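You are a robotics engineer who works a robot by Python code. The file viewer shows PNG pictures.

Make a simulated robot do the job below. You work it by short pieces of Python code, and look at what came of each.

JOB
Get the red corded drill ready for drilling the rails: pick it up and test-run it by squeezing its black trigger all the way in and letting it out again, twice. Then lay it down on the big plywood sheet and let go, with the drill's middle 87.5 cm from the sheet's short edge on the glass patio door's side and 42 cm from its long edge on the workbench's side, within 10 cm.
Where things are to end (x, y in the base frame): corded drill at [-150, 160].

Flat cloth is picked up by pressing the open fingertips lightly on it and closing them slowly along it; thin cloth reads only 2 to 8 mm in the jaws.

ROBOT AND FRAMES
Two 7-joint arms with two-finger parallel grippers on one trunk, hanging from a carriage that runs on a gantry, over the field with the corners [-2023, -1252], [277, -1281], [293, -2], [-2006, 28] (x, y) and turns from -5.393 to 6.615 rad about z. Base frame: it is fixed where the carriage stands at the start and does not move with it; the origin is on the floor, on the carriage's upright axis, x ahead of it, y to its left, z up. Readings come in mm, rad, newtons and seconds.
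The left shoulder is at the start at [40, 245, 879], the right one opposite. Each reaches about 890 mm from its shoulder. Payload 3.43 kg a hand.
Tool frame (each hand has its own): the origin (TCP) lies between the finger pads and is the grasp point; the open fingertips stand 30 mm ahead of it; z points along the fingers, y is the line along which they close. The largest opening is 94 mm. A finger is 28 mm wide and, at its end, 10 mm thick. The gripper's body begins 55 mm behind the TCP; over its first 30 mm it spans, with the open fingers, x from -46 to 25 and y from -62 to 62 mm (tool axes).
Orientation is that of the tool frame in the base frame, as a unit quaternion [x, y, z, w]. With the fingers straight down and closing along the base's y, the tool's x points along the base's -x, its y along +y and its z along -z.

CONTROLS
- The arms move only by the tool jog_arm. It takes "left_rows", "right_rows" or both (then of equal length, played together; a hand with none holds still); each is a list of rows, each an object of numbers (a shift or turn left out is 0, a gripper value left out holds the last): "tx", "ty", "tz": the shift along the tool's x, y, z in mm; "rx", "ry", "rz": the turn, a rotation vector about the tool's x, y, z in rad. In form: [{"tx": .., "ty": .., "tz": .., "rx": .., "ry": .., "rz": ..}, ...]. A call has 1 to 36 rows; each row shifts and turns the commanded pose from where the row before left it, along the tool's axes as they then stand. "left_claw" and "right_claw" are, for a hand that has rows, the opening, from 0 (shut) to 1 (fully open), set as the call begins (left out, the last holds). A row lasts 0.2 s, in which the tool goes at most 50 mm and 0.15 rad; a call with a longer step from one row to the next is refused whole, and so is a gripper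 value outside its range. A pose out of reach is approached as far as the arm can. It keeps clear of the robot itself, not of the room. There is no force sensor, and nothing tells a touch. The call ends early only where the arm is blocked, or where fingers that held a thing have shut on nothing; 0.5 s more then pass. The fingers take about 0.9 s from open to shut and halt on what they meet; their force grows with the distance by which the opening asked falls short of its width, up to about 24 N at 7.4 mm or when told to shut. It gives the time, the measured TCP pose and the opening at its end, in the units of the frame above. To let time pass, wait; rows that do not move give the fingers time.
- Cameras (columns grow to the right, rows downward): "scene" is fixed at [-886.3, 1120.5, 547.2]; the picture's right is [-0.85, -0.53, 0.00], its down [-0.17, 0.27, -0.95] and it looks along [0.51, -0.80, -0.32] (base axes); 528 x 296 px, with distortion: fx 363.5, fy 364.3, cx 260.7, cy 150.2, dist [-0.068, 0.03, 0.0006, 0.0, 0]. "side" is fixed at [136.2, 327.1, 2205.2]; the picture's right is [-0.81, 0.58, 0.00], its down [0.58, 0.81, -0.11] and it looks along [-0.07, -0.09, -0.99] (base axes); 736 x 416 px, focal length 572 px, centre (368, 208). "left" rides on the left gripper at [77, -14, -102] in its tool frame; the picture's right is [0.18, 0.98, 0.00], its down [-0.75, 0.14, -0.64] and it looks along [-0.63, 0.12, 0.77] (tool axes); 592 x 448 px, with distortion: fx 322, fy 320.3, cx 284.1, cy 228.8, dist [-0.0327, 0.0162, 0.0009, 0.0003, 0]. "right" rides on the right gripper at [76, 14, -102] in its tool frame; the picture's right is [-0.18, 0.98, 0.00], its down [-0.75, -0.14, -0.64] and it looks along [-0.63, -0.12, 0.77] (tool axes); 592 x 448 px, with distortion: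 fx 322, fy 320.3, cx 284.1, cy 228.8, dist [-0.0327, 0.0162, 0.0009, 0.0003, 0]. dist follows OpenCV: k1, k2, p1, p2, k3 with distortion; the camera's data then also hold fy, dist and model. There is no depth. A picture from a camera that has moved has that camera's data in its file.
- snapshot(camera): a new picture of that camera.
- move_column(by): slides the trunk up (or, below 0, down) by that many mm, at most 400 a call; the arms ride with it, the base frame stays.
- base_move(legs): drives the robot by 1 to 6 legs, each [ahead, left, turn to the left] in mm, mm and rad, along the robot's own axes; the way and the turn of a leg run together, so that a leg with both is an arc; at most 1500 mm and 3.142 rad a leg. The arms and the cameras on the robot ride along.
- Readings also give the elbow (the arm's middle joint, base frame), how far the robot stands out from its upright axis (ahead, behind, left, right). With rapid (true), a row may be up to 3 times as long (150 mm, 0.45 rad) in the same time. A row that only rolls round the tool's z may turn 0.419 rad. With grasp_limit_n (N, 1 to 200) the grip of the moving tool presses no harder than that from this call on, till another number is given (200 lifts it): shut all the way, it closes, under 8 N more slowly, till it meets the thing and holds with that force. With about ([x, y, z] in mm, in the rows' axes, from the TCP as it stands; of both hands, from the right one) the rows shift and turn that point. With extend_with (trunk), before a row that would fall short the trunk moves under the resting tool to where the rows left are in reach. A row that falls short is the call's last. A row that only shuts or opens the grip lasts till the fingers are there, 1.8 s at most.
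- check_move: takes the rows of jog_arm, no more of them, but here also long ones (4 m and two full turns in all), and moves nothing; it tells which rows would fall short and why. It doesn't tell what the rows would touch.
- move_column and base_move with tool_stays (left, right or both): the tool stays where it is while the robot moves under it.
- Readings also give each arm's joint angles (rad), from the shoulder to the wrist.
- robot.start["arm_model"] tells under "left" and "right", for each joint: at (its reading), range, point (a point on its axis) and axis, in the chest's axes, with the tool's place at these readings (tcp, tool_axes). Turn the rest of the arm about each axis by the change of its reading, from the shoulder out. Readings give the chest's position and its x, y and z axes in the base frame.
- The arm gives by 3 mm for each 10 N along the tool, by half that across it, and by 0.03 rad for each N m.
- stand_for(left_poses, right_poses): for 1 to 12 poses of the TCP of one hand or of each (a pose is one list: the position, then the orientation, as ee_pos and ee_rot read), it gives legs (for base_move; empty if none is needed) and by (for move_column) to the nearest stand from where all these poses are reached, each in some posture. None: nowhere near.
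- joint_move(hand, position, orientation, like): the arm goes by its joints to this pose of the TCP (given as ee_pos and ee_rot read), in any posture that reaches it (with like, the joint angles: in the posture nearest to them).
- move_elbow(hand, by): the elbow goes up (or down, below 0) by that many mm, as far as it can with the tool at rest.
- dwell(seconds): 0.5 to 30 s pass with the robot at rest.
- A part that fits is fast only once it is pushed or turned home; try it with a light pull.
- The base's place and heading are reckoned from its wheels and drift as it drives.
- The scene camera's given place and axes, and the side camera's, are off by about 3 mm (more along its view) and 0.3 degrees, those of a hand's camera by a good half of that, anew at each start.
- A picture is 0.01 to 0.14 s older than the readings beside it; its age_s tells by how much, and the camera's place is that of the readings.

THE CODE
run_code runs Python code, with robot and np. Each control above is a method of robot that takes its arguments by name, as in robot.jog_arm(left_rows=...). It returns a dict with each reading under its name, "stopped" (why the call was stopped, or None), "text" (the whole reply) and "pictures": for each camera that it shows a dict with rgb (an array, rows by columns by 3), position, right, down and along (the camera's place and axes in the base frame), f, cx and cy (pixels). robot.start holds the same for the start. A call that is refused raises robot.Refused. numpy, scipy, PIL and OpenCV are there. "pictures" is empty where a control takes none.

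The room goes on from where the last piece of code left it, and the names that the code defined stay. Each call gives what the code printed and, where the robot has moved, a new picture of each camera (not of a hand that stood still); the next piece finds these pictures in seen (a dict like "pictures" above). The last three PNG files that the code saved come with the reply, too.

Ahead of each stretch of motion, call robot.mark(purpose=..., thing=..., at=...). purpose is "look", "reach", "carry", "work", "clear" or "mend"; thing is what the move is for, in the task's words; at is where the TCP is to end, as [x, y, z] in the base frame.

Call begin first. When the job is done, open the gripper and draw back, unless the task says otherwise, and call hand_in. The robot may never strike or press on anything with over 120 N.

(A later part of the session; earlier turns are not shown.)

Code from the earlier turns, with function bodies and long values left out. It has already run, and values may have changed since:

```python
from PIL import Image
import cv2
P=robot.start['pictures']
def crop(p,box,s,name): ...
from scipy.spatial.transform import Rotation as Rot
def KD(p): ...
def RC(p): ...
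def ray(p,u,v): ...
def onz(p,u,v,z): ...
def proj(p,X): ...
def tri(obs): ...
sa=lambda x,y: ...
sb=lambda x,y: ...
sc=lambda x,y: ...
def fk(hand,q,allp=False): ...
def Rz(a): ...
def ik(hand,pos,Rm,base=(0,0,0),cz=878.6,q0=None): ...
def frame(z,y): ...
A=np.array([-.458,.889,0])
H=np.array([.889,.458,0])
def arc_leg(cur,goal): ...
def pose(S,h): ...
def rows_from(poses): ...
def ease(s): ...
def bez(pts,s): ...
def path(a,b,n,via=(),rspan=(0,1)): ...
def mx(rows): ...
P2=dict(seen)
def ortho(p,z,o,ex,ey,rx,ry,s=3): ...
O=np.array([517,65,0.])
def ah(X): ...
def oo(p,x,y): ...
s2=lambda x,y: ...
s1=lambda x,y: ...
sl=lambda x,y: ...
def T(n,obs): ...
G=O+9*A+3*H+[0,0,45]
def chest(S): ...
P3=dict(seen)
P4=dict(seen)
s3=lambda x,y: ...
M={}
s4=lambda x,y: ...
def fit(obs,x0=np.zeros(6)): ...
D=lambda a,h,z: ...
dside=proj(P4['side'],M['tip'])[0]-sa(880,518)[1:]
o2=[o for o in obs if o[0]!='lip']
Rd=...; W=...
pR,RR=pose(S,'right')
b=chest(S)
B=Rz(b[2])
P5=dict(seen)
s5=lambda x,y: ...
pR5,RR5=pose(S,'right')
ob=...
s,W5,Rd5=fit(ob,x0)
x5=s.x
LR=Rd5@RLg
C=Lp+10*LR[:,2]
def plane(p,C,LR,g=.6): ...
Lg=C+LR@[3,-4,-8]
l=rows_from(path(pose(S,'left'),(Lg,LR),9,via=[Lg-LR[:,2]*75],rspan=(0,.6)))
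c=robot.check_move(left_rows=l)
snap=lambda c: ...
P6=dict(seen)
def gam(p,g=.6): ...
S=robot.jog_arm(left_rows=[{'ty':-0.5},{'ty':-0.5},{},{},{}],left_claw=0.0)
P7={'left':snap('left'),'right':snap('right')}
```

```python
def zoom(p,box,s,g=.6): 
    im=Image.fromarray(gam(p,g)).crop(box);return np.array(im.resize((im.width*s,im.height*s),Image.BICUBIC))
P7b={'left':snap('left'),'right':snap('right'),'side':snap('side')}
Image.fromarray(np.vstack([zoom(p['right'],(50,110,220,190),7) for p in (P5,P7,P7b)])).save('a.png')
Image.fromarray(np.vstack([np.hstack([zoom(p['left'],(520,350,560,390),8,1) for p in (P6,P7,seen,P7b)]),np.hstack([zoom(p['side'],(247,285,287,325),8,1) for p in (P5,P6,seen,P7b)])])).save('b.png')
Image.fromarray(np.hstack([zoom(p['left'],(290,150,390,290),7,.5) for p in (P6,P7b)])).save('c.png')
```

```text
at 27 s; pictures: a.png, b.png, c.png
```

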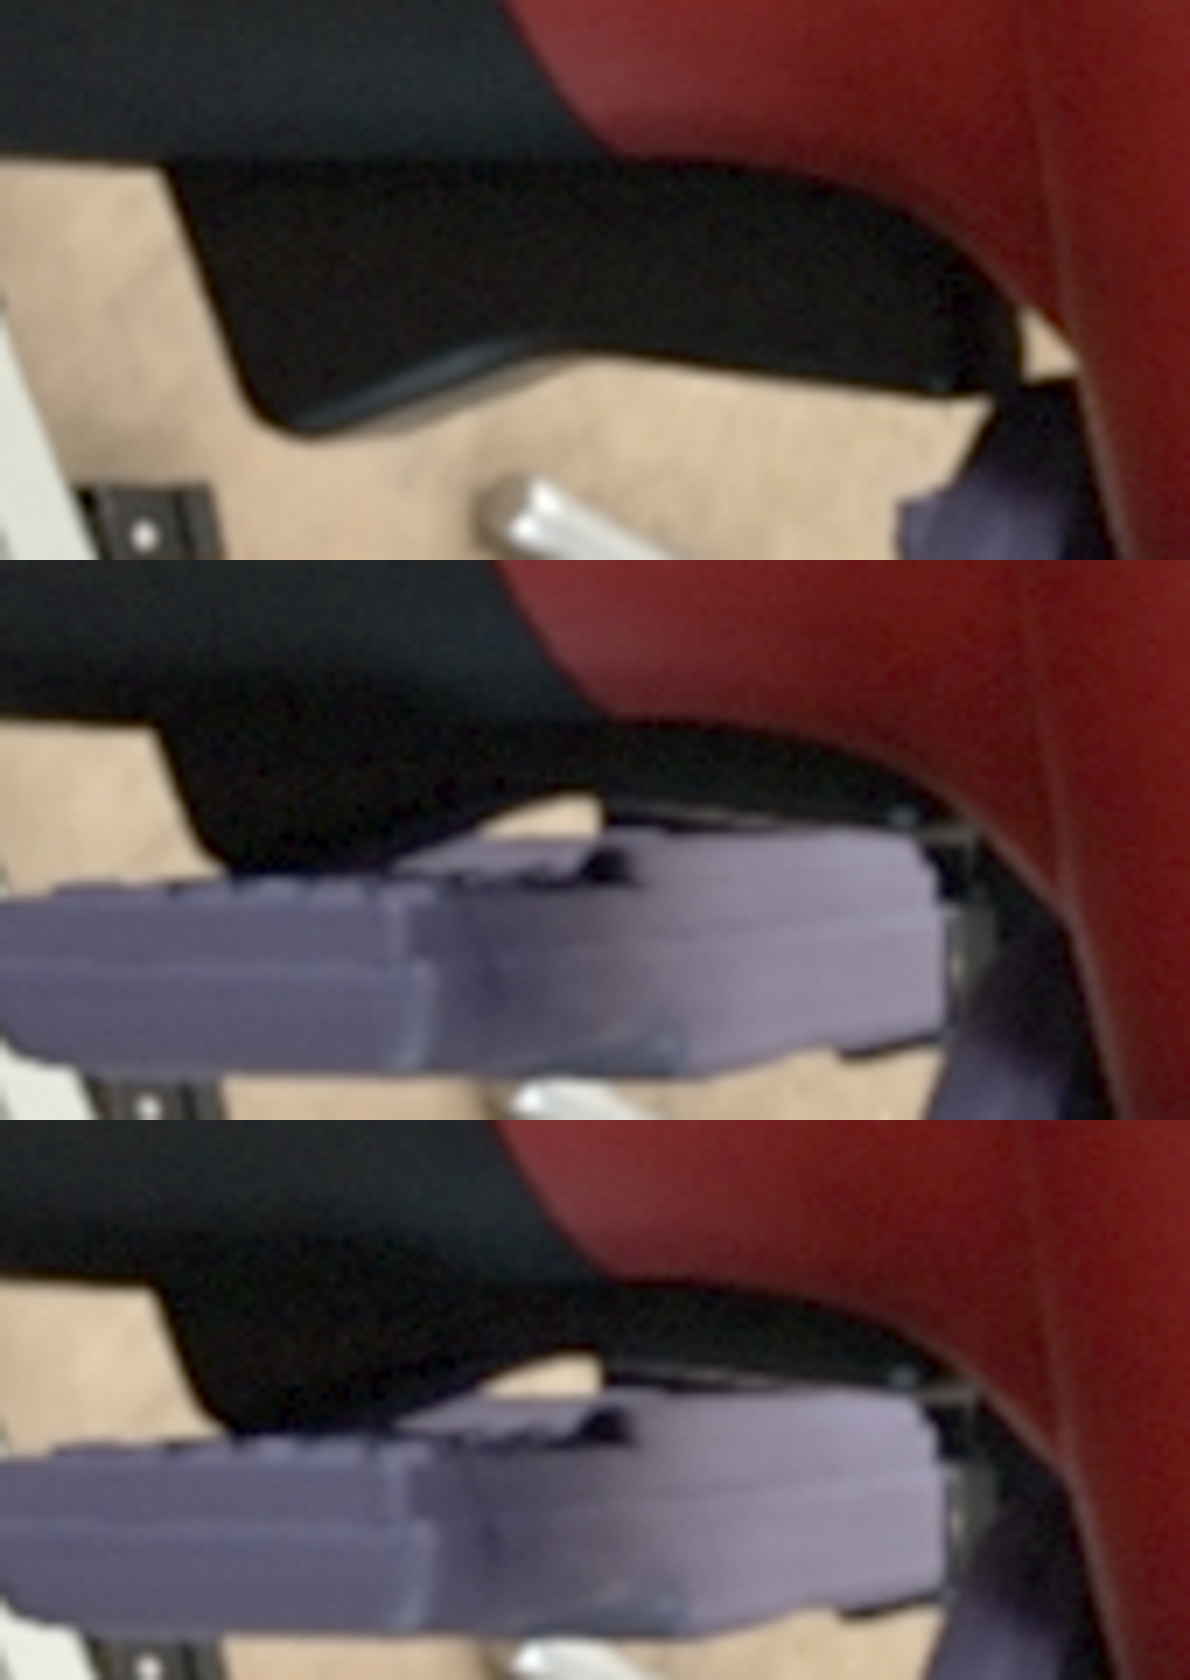

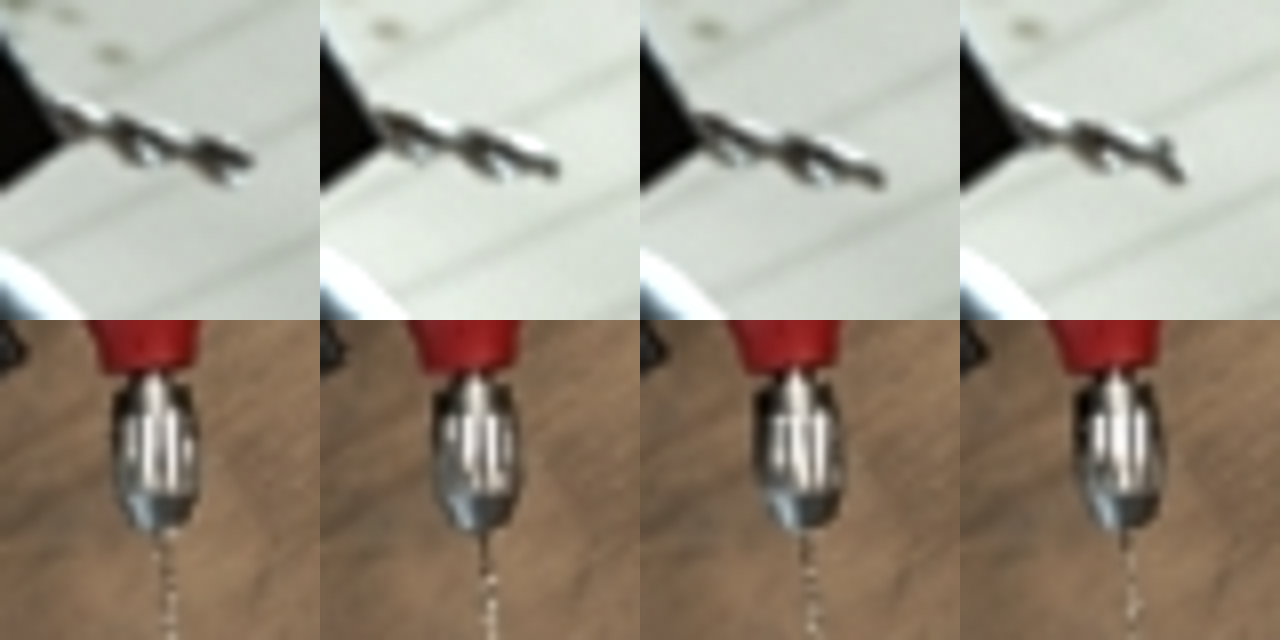

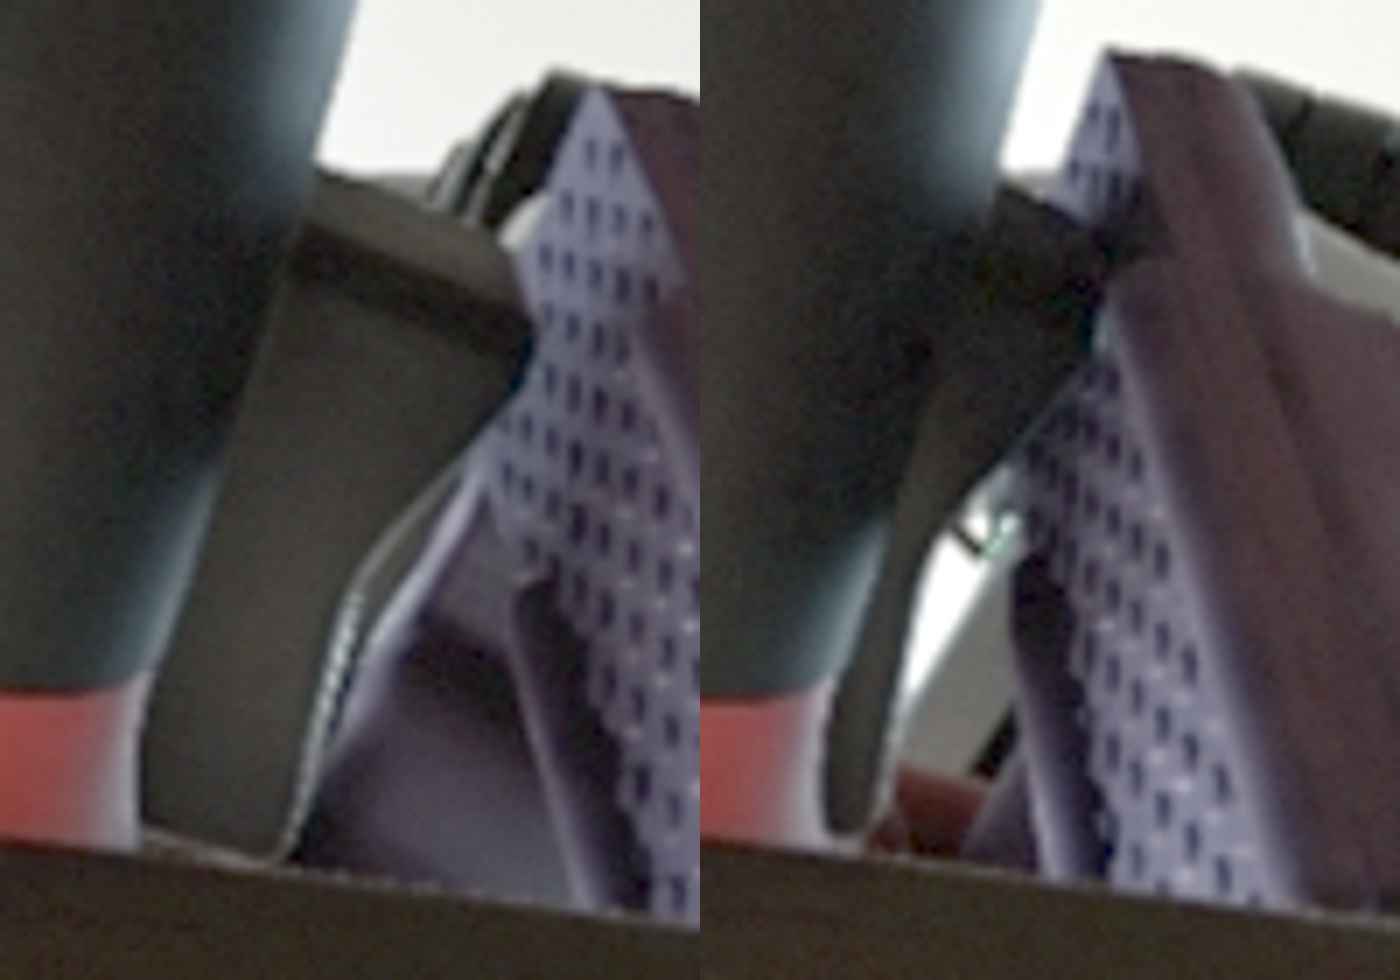

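```python
S=robot.jog_arm(left_rows=[{},{}],left_claw=50.5/94);print('eased',S['left_opening'],S['stopped'])
P8={'right':snap('right')}
S=robot.jog_arm(left_rows=[{},{},{},{}],left_claw=80/94);print(S['text'])
P9={'right':snap('right')}
Image.fromarray(np.vstack([np.hstack([zoom(p['right'],(50,110,220,190),4) for p in pp]) for pp in ((P5,P9),(P7,P8))])).save('a.png')
def prof(p,u):
    g=p['right']['rgb'][125:175,u-1:u+2,0].astype(float).mean(1);return g.round(0)
for p in (P5,P7,P8,P9): print(prof(p,131))
```

```text
eased 55.2 None
time: 32.6
left_ee_pos: [352.5, 75.9, 321.4]
left_ee_rot: [0.121, 0.681, -0.232, 0.684]
left_opening: 80.2
left_joint angles: [0.382, 0.321, -1.29, 0.962, -0.852, 0.93, -0.051]
left_elbow: [-17.5, 94.7, 577.1]
right_ee_pos: [400.5, 119.7, 398.4]
right_ee_rot: [-0.507, 0.529, 0.494, -0.469]
right_opening: 64.6
right_joint angles: [0.201, 0.555, -0.686, 1.314, -1.279, 0.602, 1.353]
right_elbow: [678.7, -133.4, 589.4]
left joints allow a turn about the tool's z of: [4.538, -3.491]
trunk travel left (down, up): [-32.0, 749.0]
robot x, y, heading: [256.1, -151.0, 1.327]
stands out: [407.0, 94.0, 405.0, 490.0]
chest position: [254.7, -152.6, 878.3]
chest axes: [[0.2475, 0.9689, -0.0004], [-0.9689, 0.2475, 0.0001], [0.0002, 0.0004, 1.0]]
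[ 29.  19.  13.   9.   7.   5.   5.   4.   2.   2.   3.   2.   3.   3.   3.   3.   4.   4.   5.   5.   4.   5.   6.   6.   6.   7.   5.   5.   5.
   6.   5.   6.   8.   9.  12.  30.  66. 111. 155. 180. 183. 181. 184. 184. 182. 178. 172. 167. 165. 164.]
[ 40.  27.  17.  11.   7.   5.   4.   4.   2.   2.   3.   3.   2.   3.   4.   3.   4.   4.  34. 105. 175. 198. 201. 185. 123.  77.  74.  72.  59.
  36.  16.  12.  24.  36.  38.  39.  40.  39.  38.  38.  43.  43.  42.  42.  41.  41.  43.  43.  42.  41.]
[ 43.  30.  19.  12.   8.   6.   5.   4.   2.   1.   2.   3.   3.   4.   5.   3.   4.   4.  32. 102. 174. 203. 207. 196. 150.  96.  78.  76.  65.
  40.  14.   6.  21.  38.  40.  40.  41.  40.  40.  39.  41.  43.  43.  42.  41.  41.  42.  44.  43.  40.]
[ 55.  44.  33.  23.  12.   8.   5.   4.   2.   2.   2.   2.   2.   3.   4.   3.   4.   4.   4.   5.   5.   5.   6.   6.   5.   5.   4.   5.   6.
   5.   6.   5.   5.   6.   5.   5.   5.   6.  41. 112. 177. 193. 194. 182. 131.  87.  81.  84.  83.  59.]
at 33 s; pictures: scene, left, side, a.png
```

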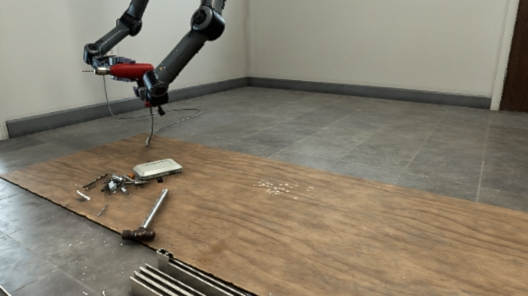

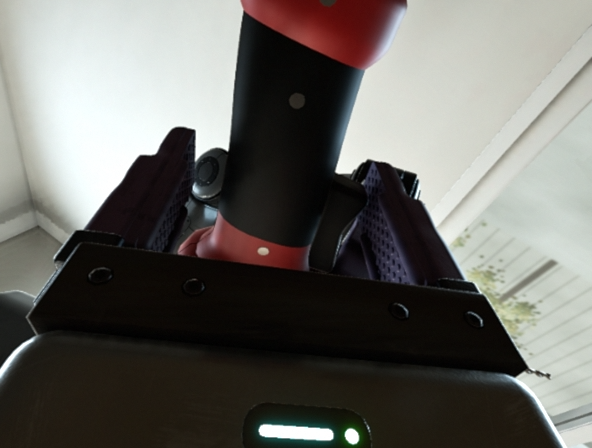

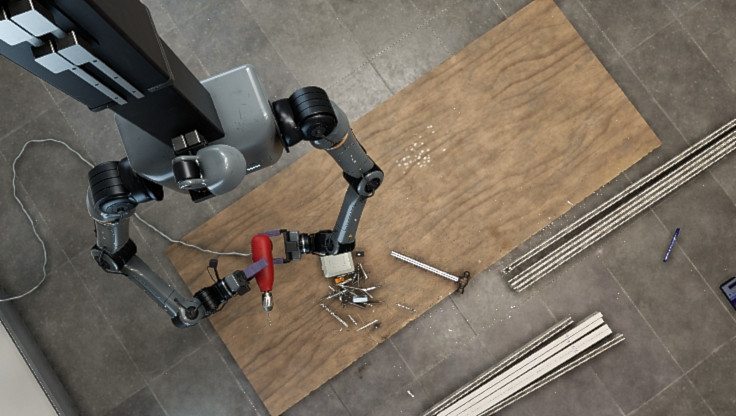

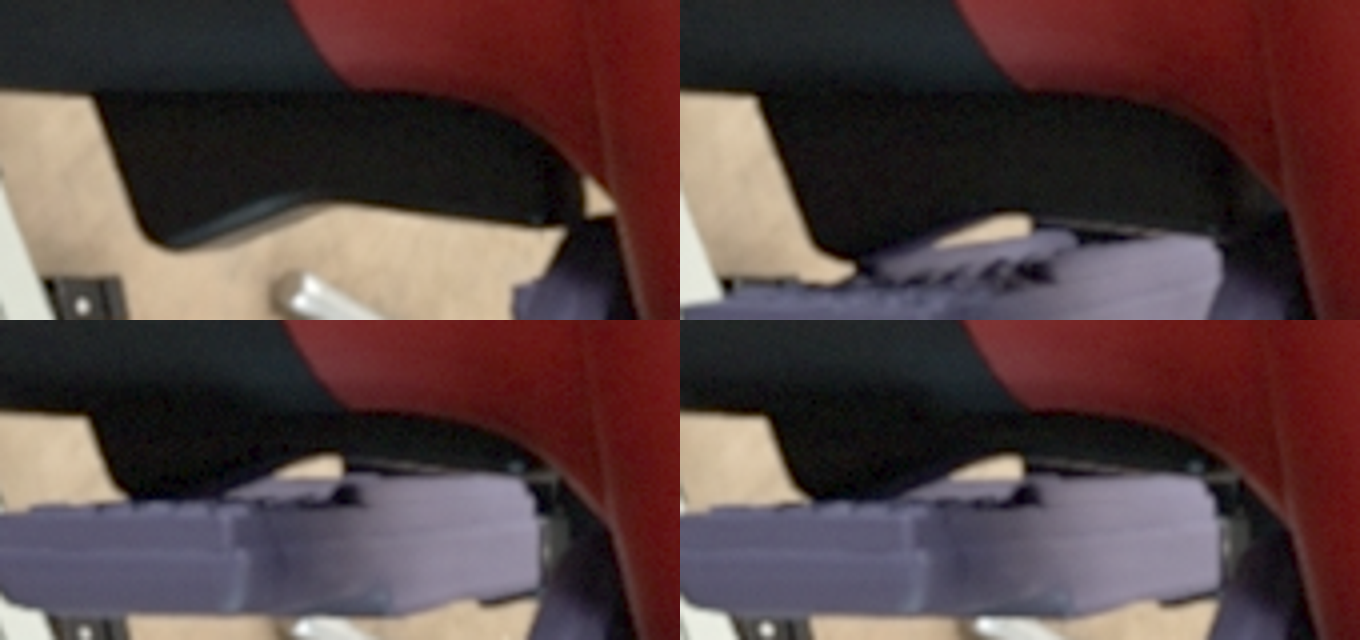

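```python
def track(pa,pb,pts):
    ga=cv2.cvtColor(gam(pa),cv2.COLOR_RGB2GRAY).astype(np.float32);gb=cv2.cvtColor(gam(pb),cv2.COLOR_RGB2GRAY).astype(np.float32)
    ga=cv2.resize(ga,None,fx=4,fy=4,interpolation=cv2.INTER_CUBIC);gb=cv2.resize(gb,None,fx=4,fy=4,interpolation=cv2.INTER_CUBIC)
    ga=cv2.copyMakeBorder(ga,100,100,100,100,cv2.BORDER_REPLICATE);gb=cv2.copyMakeBorder(gb,100,100,100,100,cv2.BORDER_REPLICATE)
    out=[]
    for u,v in pts:
        x,y=int(u*4+102),int(v*4+102)
        m=cv2.matchTemplate(gb[y-56:y+56,x-56:x+56],ga[y-28:y+28,x-28:x+28],cv2.TM_CCOEFF_NORMED)
        j,i=np.unravel_index(m.argmax(),m.shape);out.append((u+(i-28)/4,v+(j-28)/4))
    return out
ob5=ob[:9]
def refit(p,x0=None):
    t=track(P5['right'],p,[o[1][1:] for o in ob5])
    return fit([(o[0],(p,*uv)) for o,uv in zip(ob5,t)],x5 if x0 is None else x0)
fits={'P4':(P4['right'],fit(o2)),'P5':(P5['right'],refit(P5['right'])),'P7':(P7['right'],refit(P7['right'])),'P9':(P9['right'],refit(P9['right']))}
camR=RR5.T@RC(P5['right']).T;camp=RR5.T@(P5['right']['position']-pR5)
ims=[]
def indrill(p,s,R):
    q=dict(p);q['position']=R.T@(p['position']-G-s.x[3:])+G
    for k in('right','down','along'): q[k]=R.T@p[k]
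    return q
cams={'P0':P['right'],'P2':P2['right'],'P3':P3['right']}
for k,(p,(s,W_,R_)) in fits.items():
    q=indrill(p,s,R_);Rt=RC(q).T@camR.T;pt=q['position']-Rt@camp
    e=[ah(pt+Rt@[14,-40,z]) for z in(10,20,30)]
    print(k,np.abs(s.fun).max().round(1),e)
    if k!='P7': cams[k]=q
for k,q in cams.items():
    im=ortho(q,41,O,A,H,(-55,5),(25,95),8);im=(255*(im/255.)**.5).astype(np.uint8).copy()
    for a in range(-50,5,10): cv2.line(im,((a+55)*8,0),((a+55)*8,1200),(0,255,0),1)
    cv2.putText(im,k,(5,20),0,.7,(255,255,0));ims.append(im)
Image.fromarray(np.vstack([np.hstack(ims[:3]),np.hstack(ims[3:])])).save('a.png')
```

```text
P4 0.8 [array([-0.861, 44.343, 46.894]), array([-5.16 , 44.17 , 37.867]), array([-9.459, 43.997, 28.84 ])]
P5 1.0 [array([-0.945, 43.955, 47.293]), array([-5.399, 43.499, 38.352]), array([-9.852, 43.043, 29.41 ])]
P7 0.9 [array([-1.012, 43.938, 47.027]), array([-5.365, 43.44 , 38.038]), array([-9.718, 42.941, 29.049])]
P9 1.0 [array([-1.115, 43.845, 46.409]), array([-5.299, 43.294, 37.344]), array([-9.484, 42.742, 28.278])]
at 33 s; pictures: a.png
```

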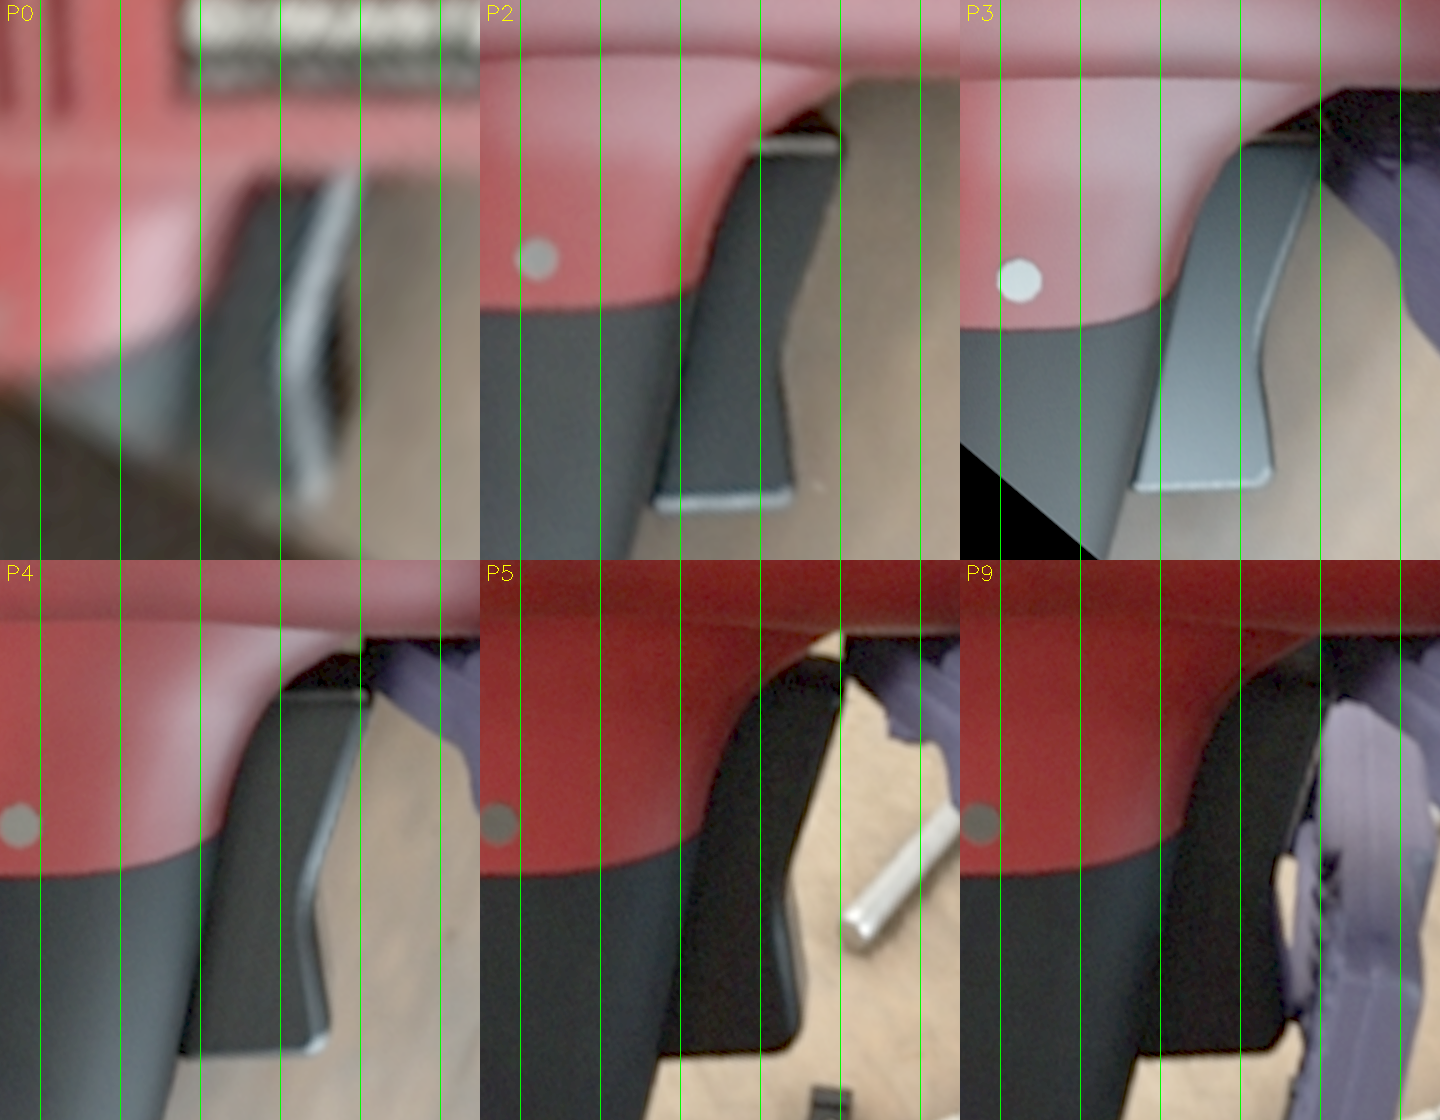

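```python
robot.mark(purpose="work",thing="black trigger of the drill",at=[float(x) for x in S['left_ee_pos']])
S=robot.jog_arm(left_rows=[{}]*6,left_claw=0.0);print('in',S['left_opening'],S['stopped'])
P10={'right':snap('right')}
S=robot.jog_arm(left_rows=[{}]*5,left_claw=88/94);print(S['text'])
P11={'right':snap('right')}
Image.fromarray(np.vstack([np.hstack([zoom(p['right'],(50,110,220,190),4) for p in pp]) for pp in ((P9,P11),(P7,P10))])).save('a.png')
for p in (P10,P11): print(prof(p,131))
```

```text
in 54.7 None
time: 36.5
left_ee_pos: [354.7, 74.7, 320.7]
left_ee_rot: [0.124, 0.679, -0.23, 0.686]
left_opening: 88.0
left_joint angles: [0.384, 0.319, -1.292, 0.96, -0.85, 0.934, -0.054]
left_elbow: [-18.8, 95.1, 578.6]
right_ee_pos: [400.5, 119.7, 398.4]
right_ee_rot: [-0.507, 0.529, 0.494, -0.469]
right_opening: 64.6
right_joint angles: [0.201, 0.555, -0.686, 1.314, -1.279, 0.602, 1.353]
right_elbow: [679.1, -133.6, 591.1]
left joints allow a turn about the tool's z of: [4.538, -3.491]
trunk travel left (down, up): [-32.0, 749.0]
robot x, y, heading: [256.1, -151.0, 1.327]
stands out: [407.0, 94.0, 404.0, 490.0]
chest position: [254.7, -152.6, 878.3]
chest axes: [[0.2475, 0.9689, -0.0004], [-0.9689, 0.2475, 0.0001], [0.0002, 0.0004, 1.0]]
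[ 57.  49.  38.  27.  16.  11.   8.   5.   3.   3.   1.   2.   3.   3.   4.   4.   4.   5.  38. 112. 182. 200. 204. 193. 145.  91.  76.  72.  58.
  36.  16.  13.  26.  37.  40.  41.  41.  40.  38.  40.  44.  46.  44.  44.  43.  43.  45.  47.  46.  43.]
[ 61.  53.  41.  31.  22.  15.   7.   6.   4.   2.   3.   3.   4.   4.   4.   5.   4.   4.   4.   6.   5.   6.   6.   6.   6.   6.   5.   6.   6.
   7.   6.   6.   6.   6.   6.   6.   5.   5.  24.  97. 171. 198. 202. 202. 199. 195. 189. 186. 184. 186.]
at 37 s; pictures: scene, left, side, a.png
```

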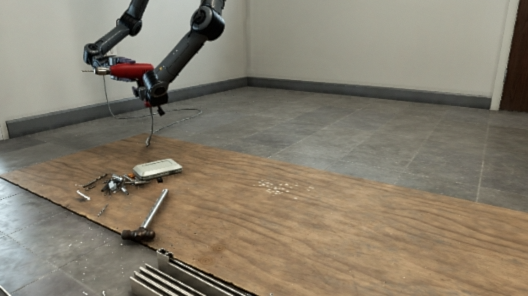

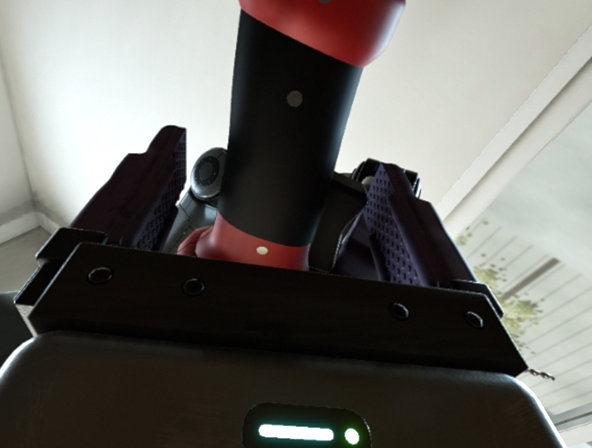

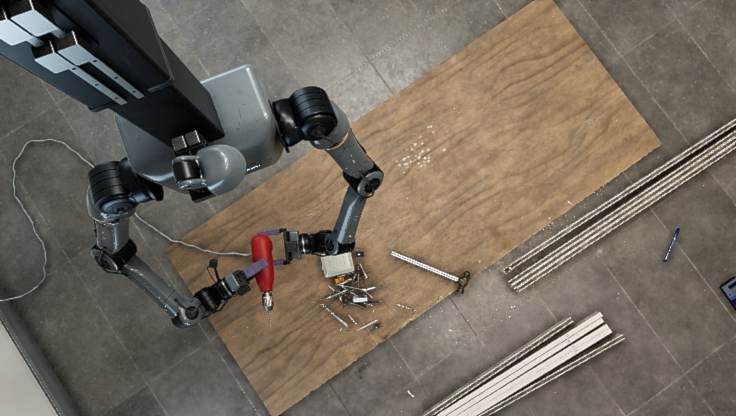

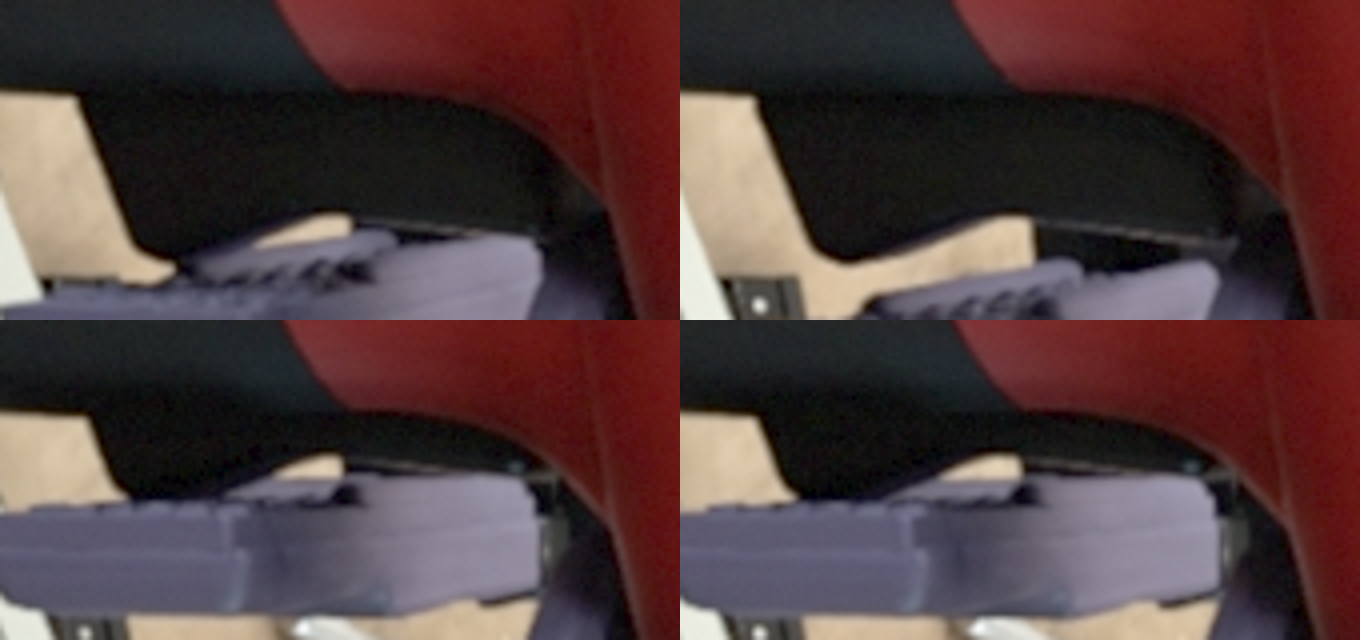

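```python
l0=pose(S,'left');r0p=pose(S,'right')
Lout=l0[0]-l0[1][:,2]*100+B@[-40,75,25]
N=13
pl=path(l0,(Lout,l0[1]),N,via=[l0[0]-l0[1][:,2]*90,l0[0]-l0[1][:,2]*115])
Rin=r0p[0]+B@[-75,-25,-15]
pr=[r0p]*5+path(r0p,(Rin,r0p[1]),N-5)
print(np.array([l0[1].T@((a[0]-l0[0])-(c_[0]-r0p[0])) for a,c_ in zip(pl,pr)]).round(0))
l=rows_from(pl);r=rows_from(pr);print(mx(l),mx(r))
c=robot.check_move(left_rows=l,right_rows=r);print(c['text'])
psi=np.radians(72);A2=np.array([np.cos(psi),np.sin(psi),0]);H2=np.array([np.sin(psi),-np.cos(psi),0])
O2=np.array([-150,160,0])-20*A2-42*H2;G2=O2+11*A2+2*H2+[0,0,50];Rg2=frame([0,0,-1],-H2)
bg=G2-B@[235,-135,0];print(G2,bg,ik('right',G2,Rg2,(bg[0],bg[1],b[2])))
print('hammer',onz(seen['side'],392,253,20),onz(seen['side'],463,282,20))
if c['text'].startswith('every row'):
    robot.mark(purpose="clear",thing="black trigger of the drill",at=[float(x) for x in Lout])
    S=robot.jog_arm(left_rows=l,right_rows=r,left_claw=1.0);print(S['text'])
```

```text
[[   0.    0.    0.]
 [  -0.   -0.   -4.]
 [  -0.   -0.  -16.]
 [  -0.   -0.  -33.]
 [  -0.   -1.  -52.]
 [  -1.   -2.  -71.]
 [  -3.   -3.  -91.]
 [  -7.   -1. -111.]
 [ -14.    2. -133.]
 [ -22.    3. -153.]
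 [ -31.    4. -172.]
 [ -38.    3. -188.]
 [ -44.    3. -199.]
 [ -46.    2. -204.]]
(np.float64(19.019273095903348), np.float64(0.0)) (np.float64(14.773308909243372), np.float64(0.0))
every row is in reach
[-190.823  163.801   50.   ] [-379.785  -30.476   50.   ] (array([ 0.021,  0.086, -0.708,  0.719, -0.101, -0.677,  0.837]), 0.0, 0.49)
hammer [ 16.418 316.785  20.   ] [-138.61   562.164   20.   ]
time: 40.2
left_ee_pos: [183.4, 103.2, 341.7]
left_ee_rot: [0.124, 0.68, -0.23, 0.686]
left_opening: 93.9
left_joint angles: [0.405, 0.681, -1.36, 1.134, -0.958, 1.134, -0.173]
left_elbow: [-130.6, 109.1, 620.0]
right_ee_pos: [407.5, 41.6, 384.4]
right_ee_rot: [-0.506, 0.528, 0.495, -0.469]
right_opening: 64.6
right_joint angles: [0.026, 0.681, -0.709, 1.459, -1.183, 0.646, 1.311]
right_elbow: [700.8, -191.5, 603.3]
left joints allow a turn about the tool's z of: [4.538, -3.491]
right joints allow a turn about the tool's z of: [1.745, -5.411]
trunk travel left (down, up): [-32.0, 749.0]
robot x, y, heading: [256.1, -151.0, 1.327]
stands out: [361.0, 94.0, 509.0, 527.0]
chest position: [254.6, -152.3, 878.8]
chest axes: [[0.2475, 0.9689, -0.0002], [-0.9689, 0.2475, 0.0002], [0.0003, 0.0002, 1.0]]
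at 40 s; pictures: scene, right, left, side
```

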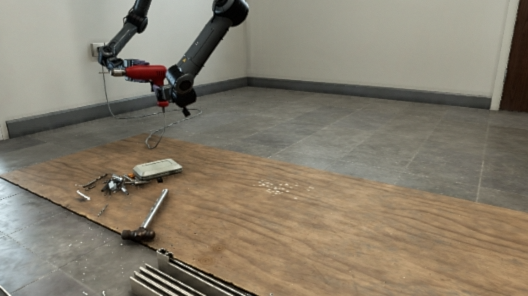

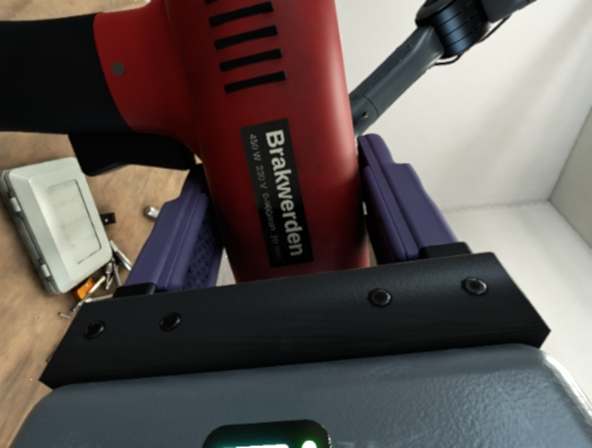

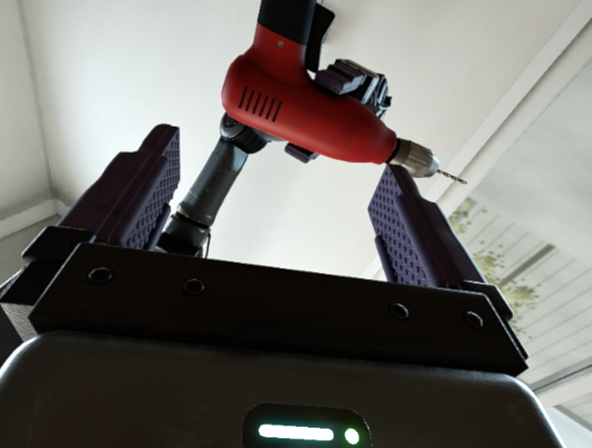

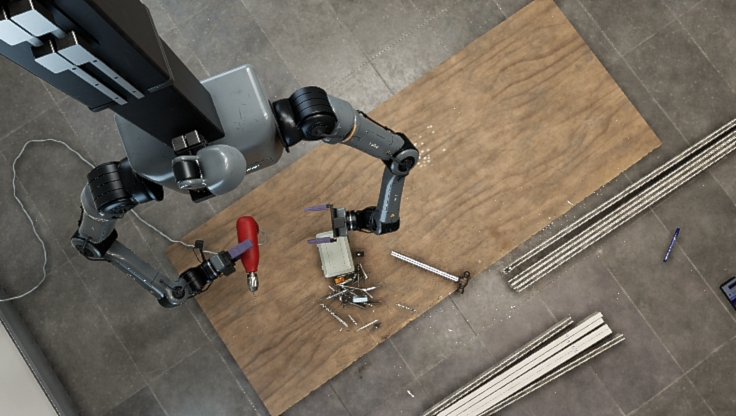

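```python
robot.mark(purpose="carry",thing="red corded drill",at=[float(x) for x in G2])
cur=S['robot x, y, heading'];leg=arc_leg(cur,(-372,-38,cur[2]));print(leg)
S=robot.base_move(legs=[leg]);print(S['text'])
```

```text
[-41.957637649552204, 636.8030830978042, 0.0]
time: 44.4
left_ee_pos: [-441.3, 220.5, 341.1]
left_ee_rot: [0.124, 0.679, -0.231, 0.685]
left_opening: 93.9
left_joint angles: [0.405, 0.681, -1.36, 1.134, -0.958, 1.134, -0.173]
left_elbow: [-754.7, 224.0, 623.0]
right_ee_pos: [-218.3, 157.2, 383.9]
right_ee_rot: [-0.507, 0.529, 0.493, -0.469]
right_opening: 64.7
right_joint angles: [0.026, 0.681, -0.707, 1.463, -1.183, 0.641, 1.316]
right_elbow: [77.3, -73.7, 606.5]
trunk travel left (down, up): [-32.0, 749.0]
robot x, y, heading: [-371.6, -35.7, 1.317]
stands out: [361.0, 94.0, 509.0, 527.0]
chest position: [-372.7, -36.5, 878.3]
chest axes: [[0.249, 0.9685, -0.0005], [-0.9685, 0.249, 0.0003], [0.0004, 0.0004, 1.0]]
at 44 s; pictures: scene, right, left, side
```

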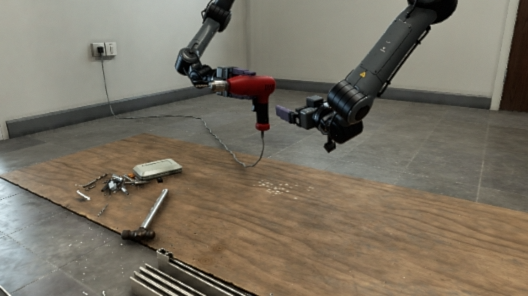

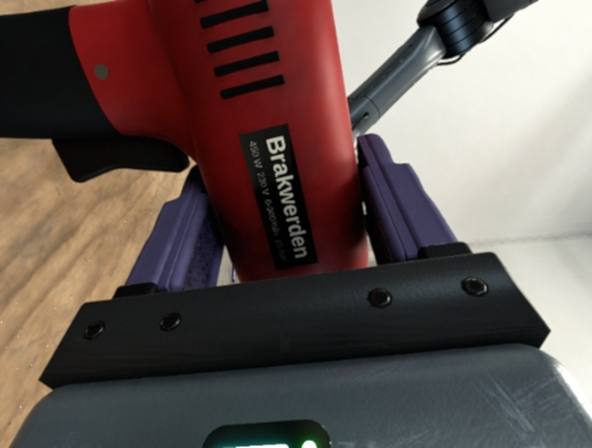

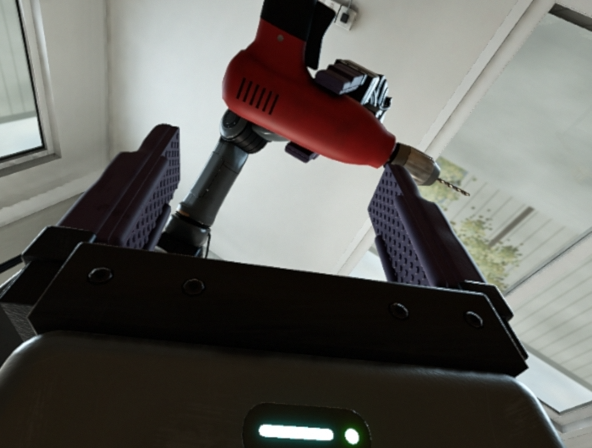

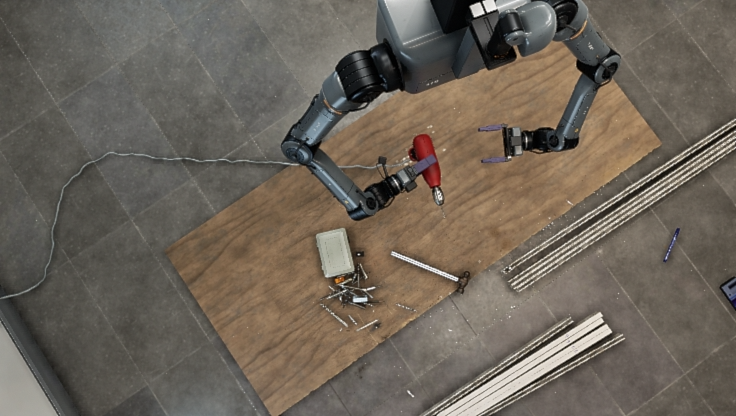

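```python
P12=dict(seen)
Image.fromarray(zoom(P12['right'],(0,0,400,300),3)).save('a.png')
crop(P12['side'],(350,110,490,240),8,'b.png')
crop(P12['scene'],(190,50,330,200),7,'c.png')
```

```text
at 44 s; pictures: a.png, b.png, c.png
```

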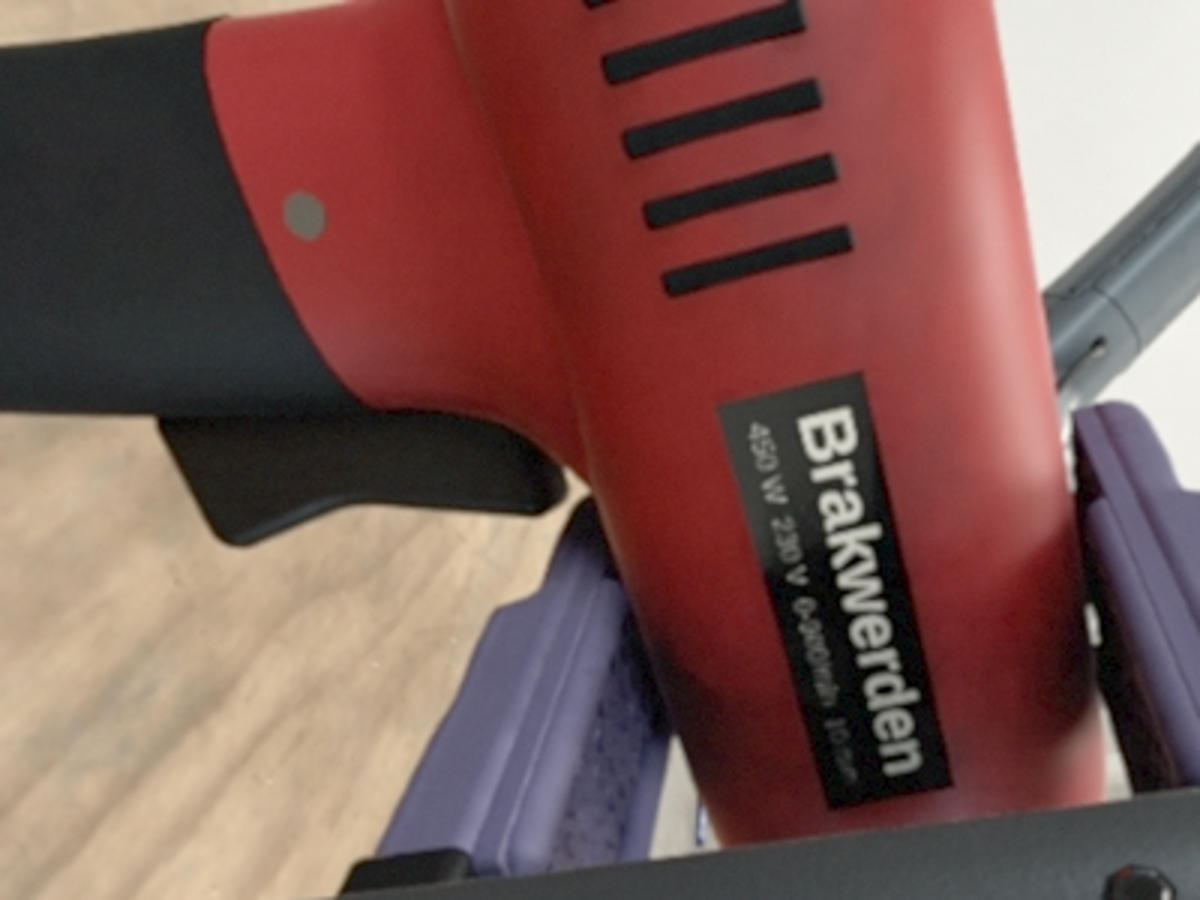

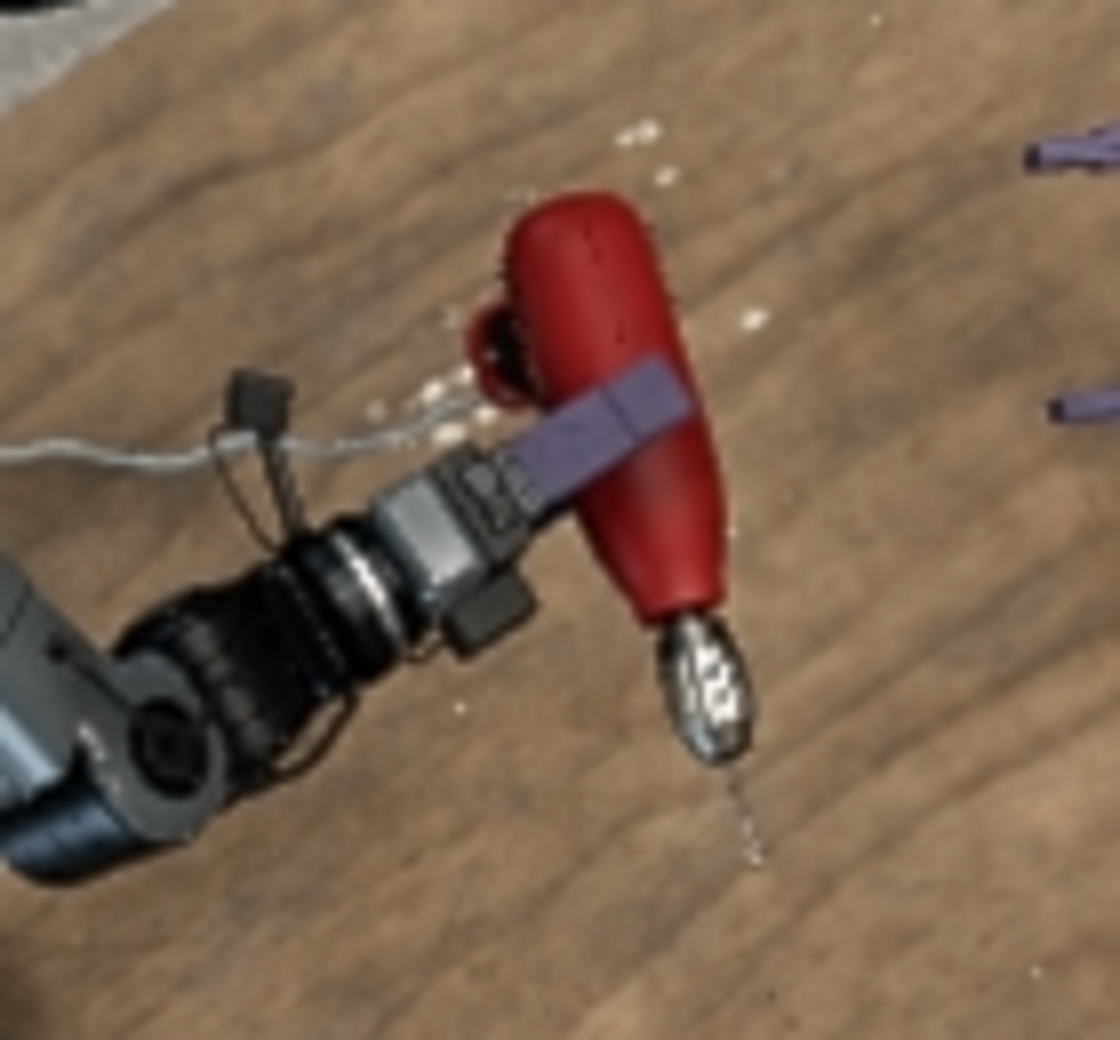

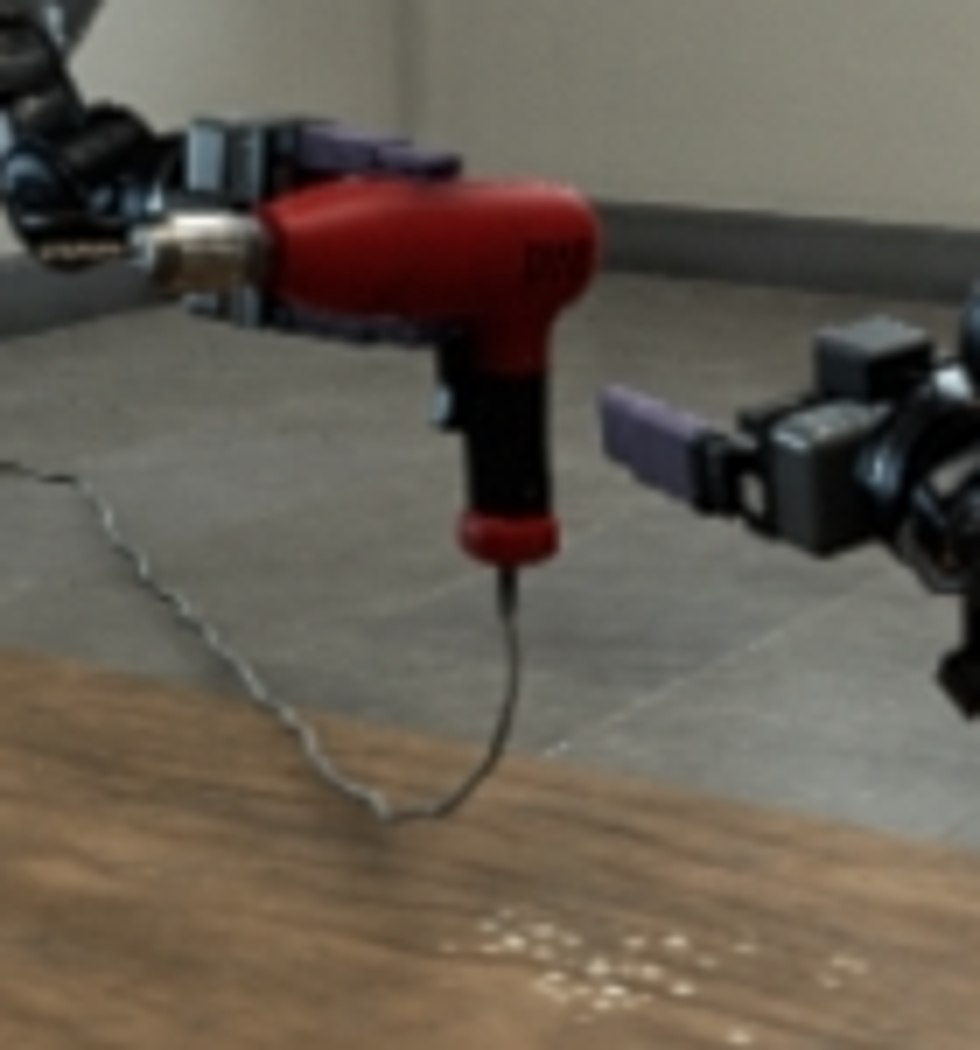

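```python
q=lambda x,y:(P12['right'],x/3-.5,y/3-.5)
pR12,RR12=pose(S,'right')
x0=np.r_[Rot.from_matrix(RR12@RR5.T@Rd5).as_rotvec(),pR12+RR12@RR5.T@(W5(G)-pR5)-G]
ob12=[('screw',q(304,216)),('lrt',q(861,372)),('lrb',q(716,407)),('lft',q(954,786)),('lfb',q(829,810)),('v1t',q(851,237)),('v1b',q(665,285)),('v4t',q(803,15)),('v4b',q(603,70))]
s,W12,Rd12=fit(ob12,x0);x12=s.x;print(s.fun.round(1))
print('tip in left',proj(P12['left'],W12(M['tip'])),'side',(proj(P12['side'],W12(M['tip']))-dside+.5-[350,110])*8)
def inhand(W_,Rd_,p,R):
    print('axis pt in tool',R.T@(W_(D(11,2,39))-p),'A',R.T@Rd_@A,'H',R.T@Rd_@H)
inhand(W12,Rd12,pR12,RR12);inhand(W5,Rd5,pR5,RR5);inhand(W,Rd,pR,RR)
```

```text
[ 0.1  0.2  0.5 -0.  -0.5 -0.8  0.5  0.  -0.3 -0.4  0.6  0.3 -1.2  0.3  0.6  0.4 -0.5 -0.2]
tip in left [[469.377 197.894]] side [[759.982 865.929]]
axis pt in tool [ 1.348  0.165 14.782] A [-0.95   0.056 -0.308] H [-0.024 -0.994 -0.105]
axis pt in tool [-0.203  1.92  14.119] A [-0.896  0.024 -0.443] H [-0.005 -0.999 -0.044]
axis pt in tool [-2.147  1.299 13.637] A [-0.902  0.001 -0.433] H [ 0.006 -1.    -0.015]
at 44 s; pictures: none, as the robot has not moved
```

```python
Rg2=Rot.from_rotvec(A2*np.radians(2.5)).as_matrix()@frame([0,0,-1],-H2);print(Rg2[:,1])
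Hv=np.array([G2[0],G2[1],106.])-5*A2
N=26
pr=path((pR12,RR12),(Hv,Rg2),N,via=[Hv+[-15,-10,165]],rspan=(0.0,0.95))
he=RR12.T@(W12(D(-73,160,30))-pR12)
print(np.array([p+R@he for p,R in pr])[::2].round(0))
r=rows_from(pr);print(mx(r))
c=robot.check_move(right_rows=r+[{'tz':60}]);print(c['text'])
if c['text'].startswith('every row'):
    robot.mark(purpose="carry",thing="red corded drill",at=[float(x) for x in G2])
    S=robot.jog_arm(right_rows=r);print(S['text'])
    P13={'right':snap('right')}
    Image.fromarray(zoom(P13['right'],(0,0,400,300),3)).save('a.png')
```

```text
[-0.95   0.309  0.044]
[[-242.   84.  219.]
 [-238.   83.  215.]
 [-225.   81.  204.]
 [-207.   76.  189.]
 [-184.   71.  172.]
 [-158.   65.  154.]
 [-134.   58.  138.]
 [-111.   52.  124.]
 [ -93.   47.  111.]
 [ -80.   43.  100.]
 [ -71.   40.   90.]
 [ -65.   39.   80.]
 [ -63.   38.   71.]
 [ -62.   39.   66.]]
(np.float64(16.393965824955288), np.float64(0.08943981479719006))
every row is in reach
time: 50.2
left_ee_pos: [-441.2, 221.0, 341.1]
left_ee_rot: [0.124, 0.679, -0.231, 0.685]
left_opening: 93.9
left_joint angles: [0.405, 0.681, -1.358, 1.134, -0.958, 1.134, -0.173]
left_elbow: [-754.7, 224.0, 623.0]
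right_ee_pos: [-191.5, 159.0, 105.3]
right_ee_rot: [-0.587, 0.81, 0.019, -0.014]
right_opening: 64.2
right_joint angles: [0.068, 0.337, -1.021, 1.108, -0.358, -0.777, 1.372]
right_elbow: [-29.9, -39.5, 552.9]
right joints allow a turn about the tool's z of: [2.618, -5.76]
trunk travel left (down, up): [-32.0, 749.0]
robot x, y, heading: [-371.6, -35.7, 1.317]
stands out: [361.0, 94.0, 509.0, 417.0]
chest position: [-372.7, -36.2, 878.3]
chest axes: [[0.2491, 0.9685, -0.0003], [-0.9685, 0.2491, 0.0003], [0.0004, 0.0002, 1.0]]
at 50 s; pictures: scene, right, side, a.png
```

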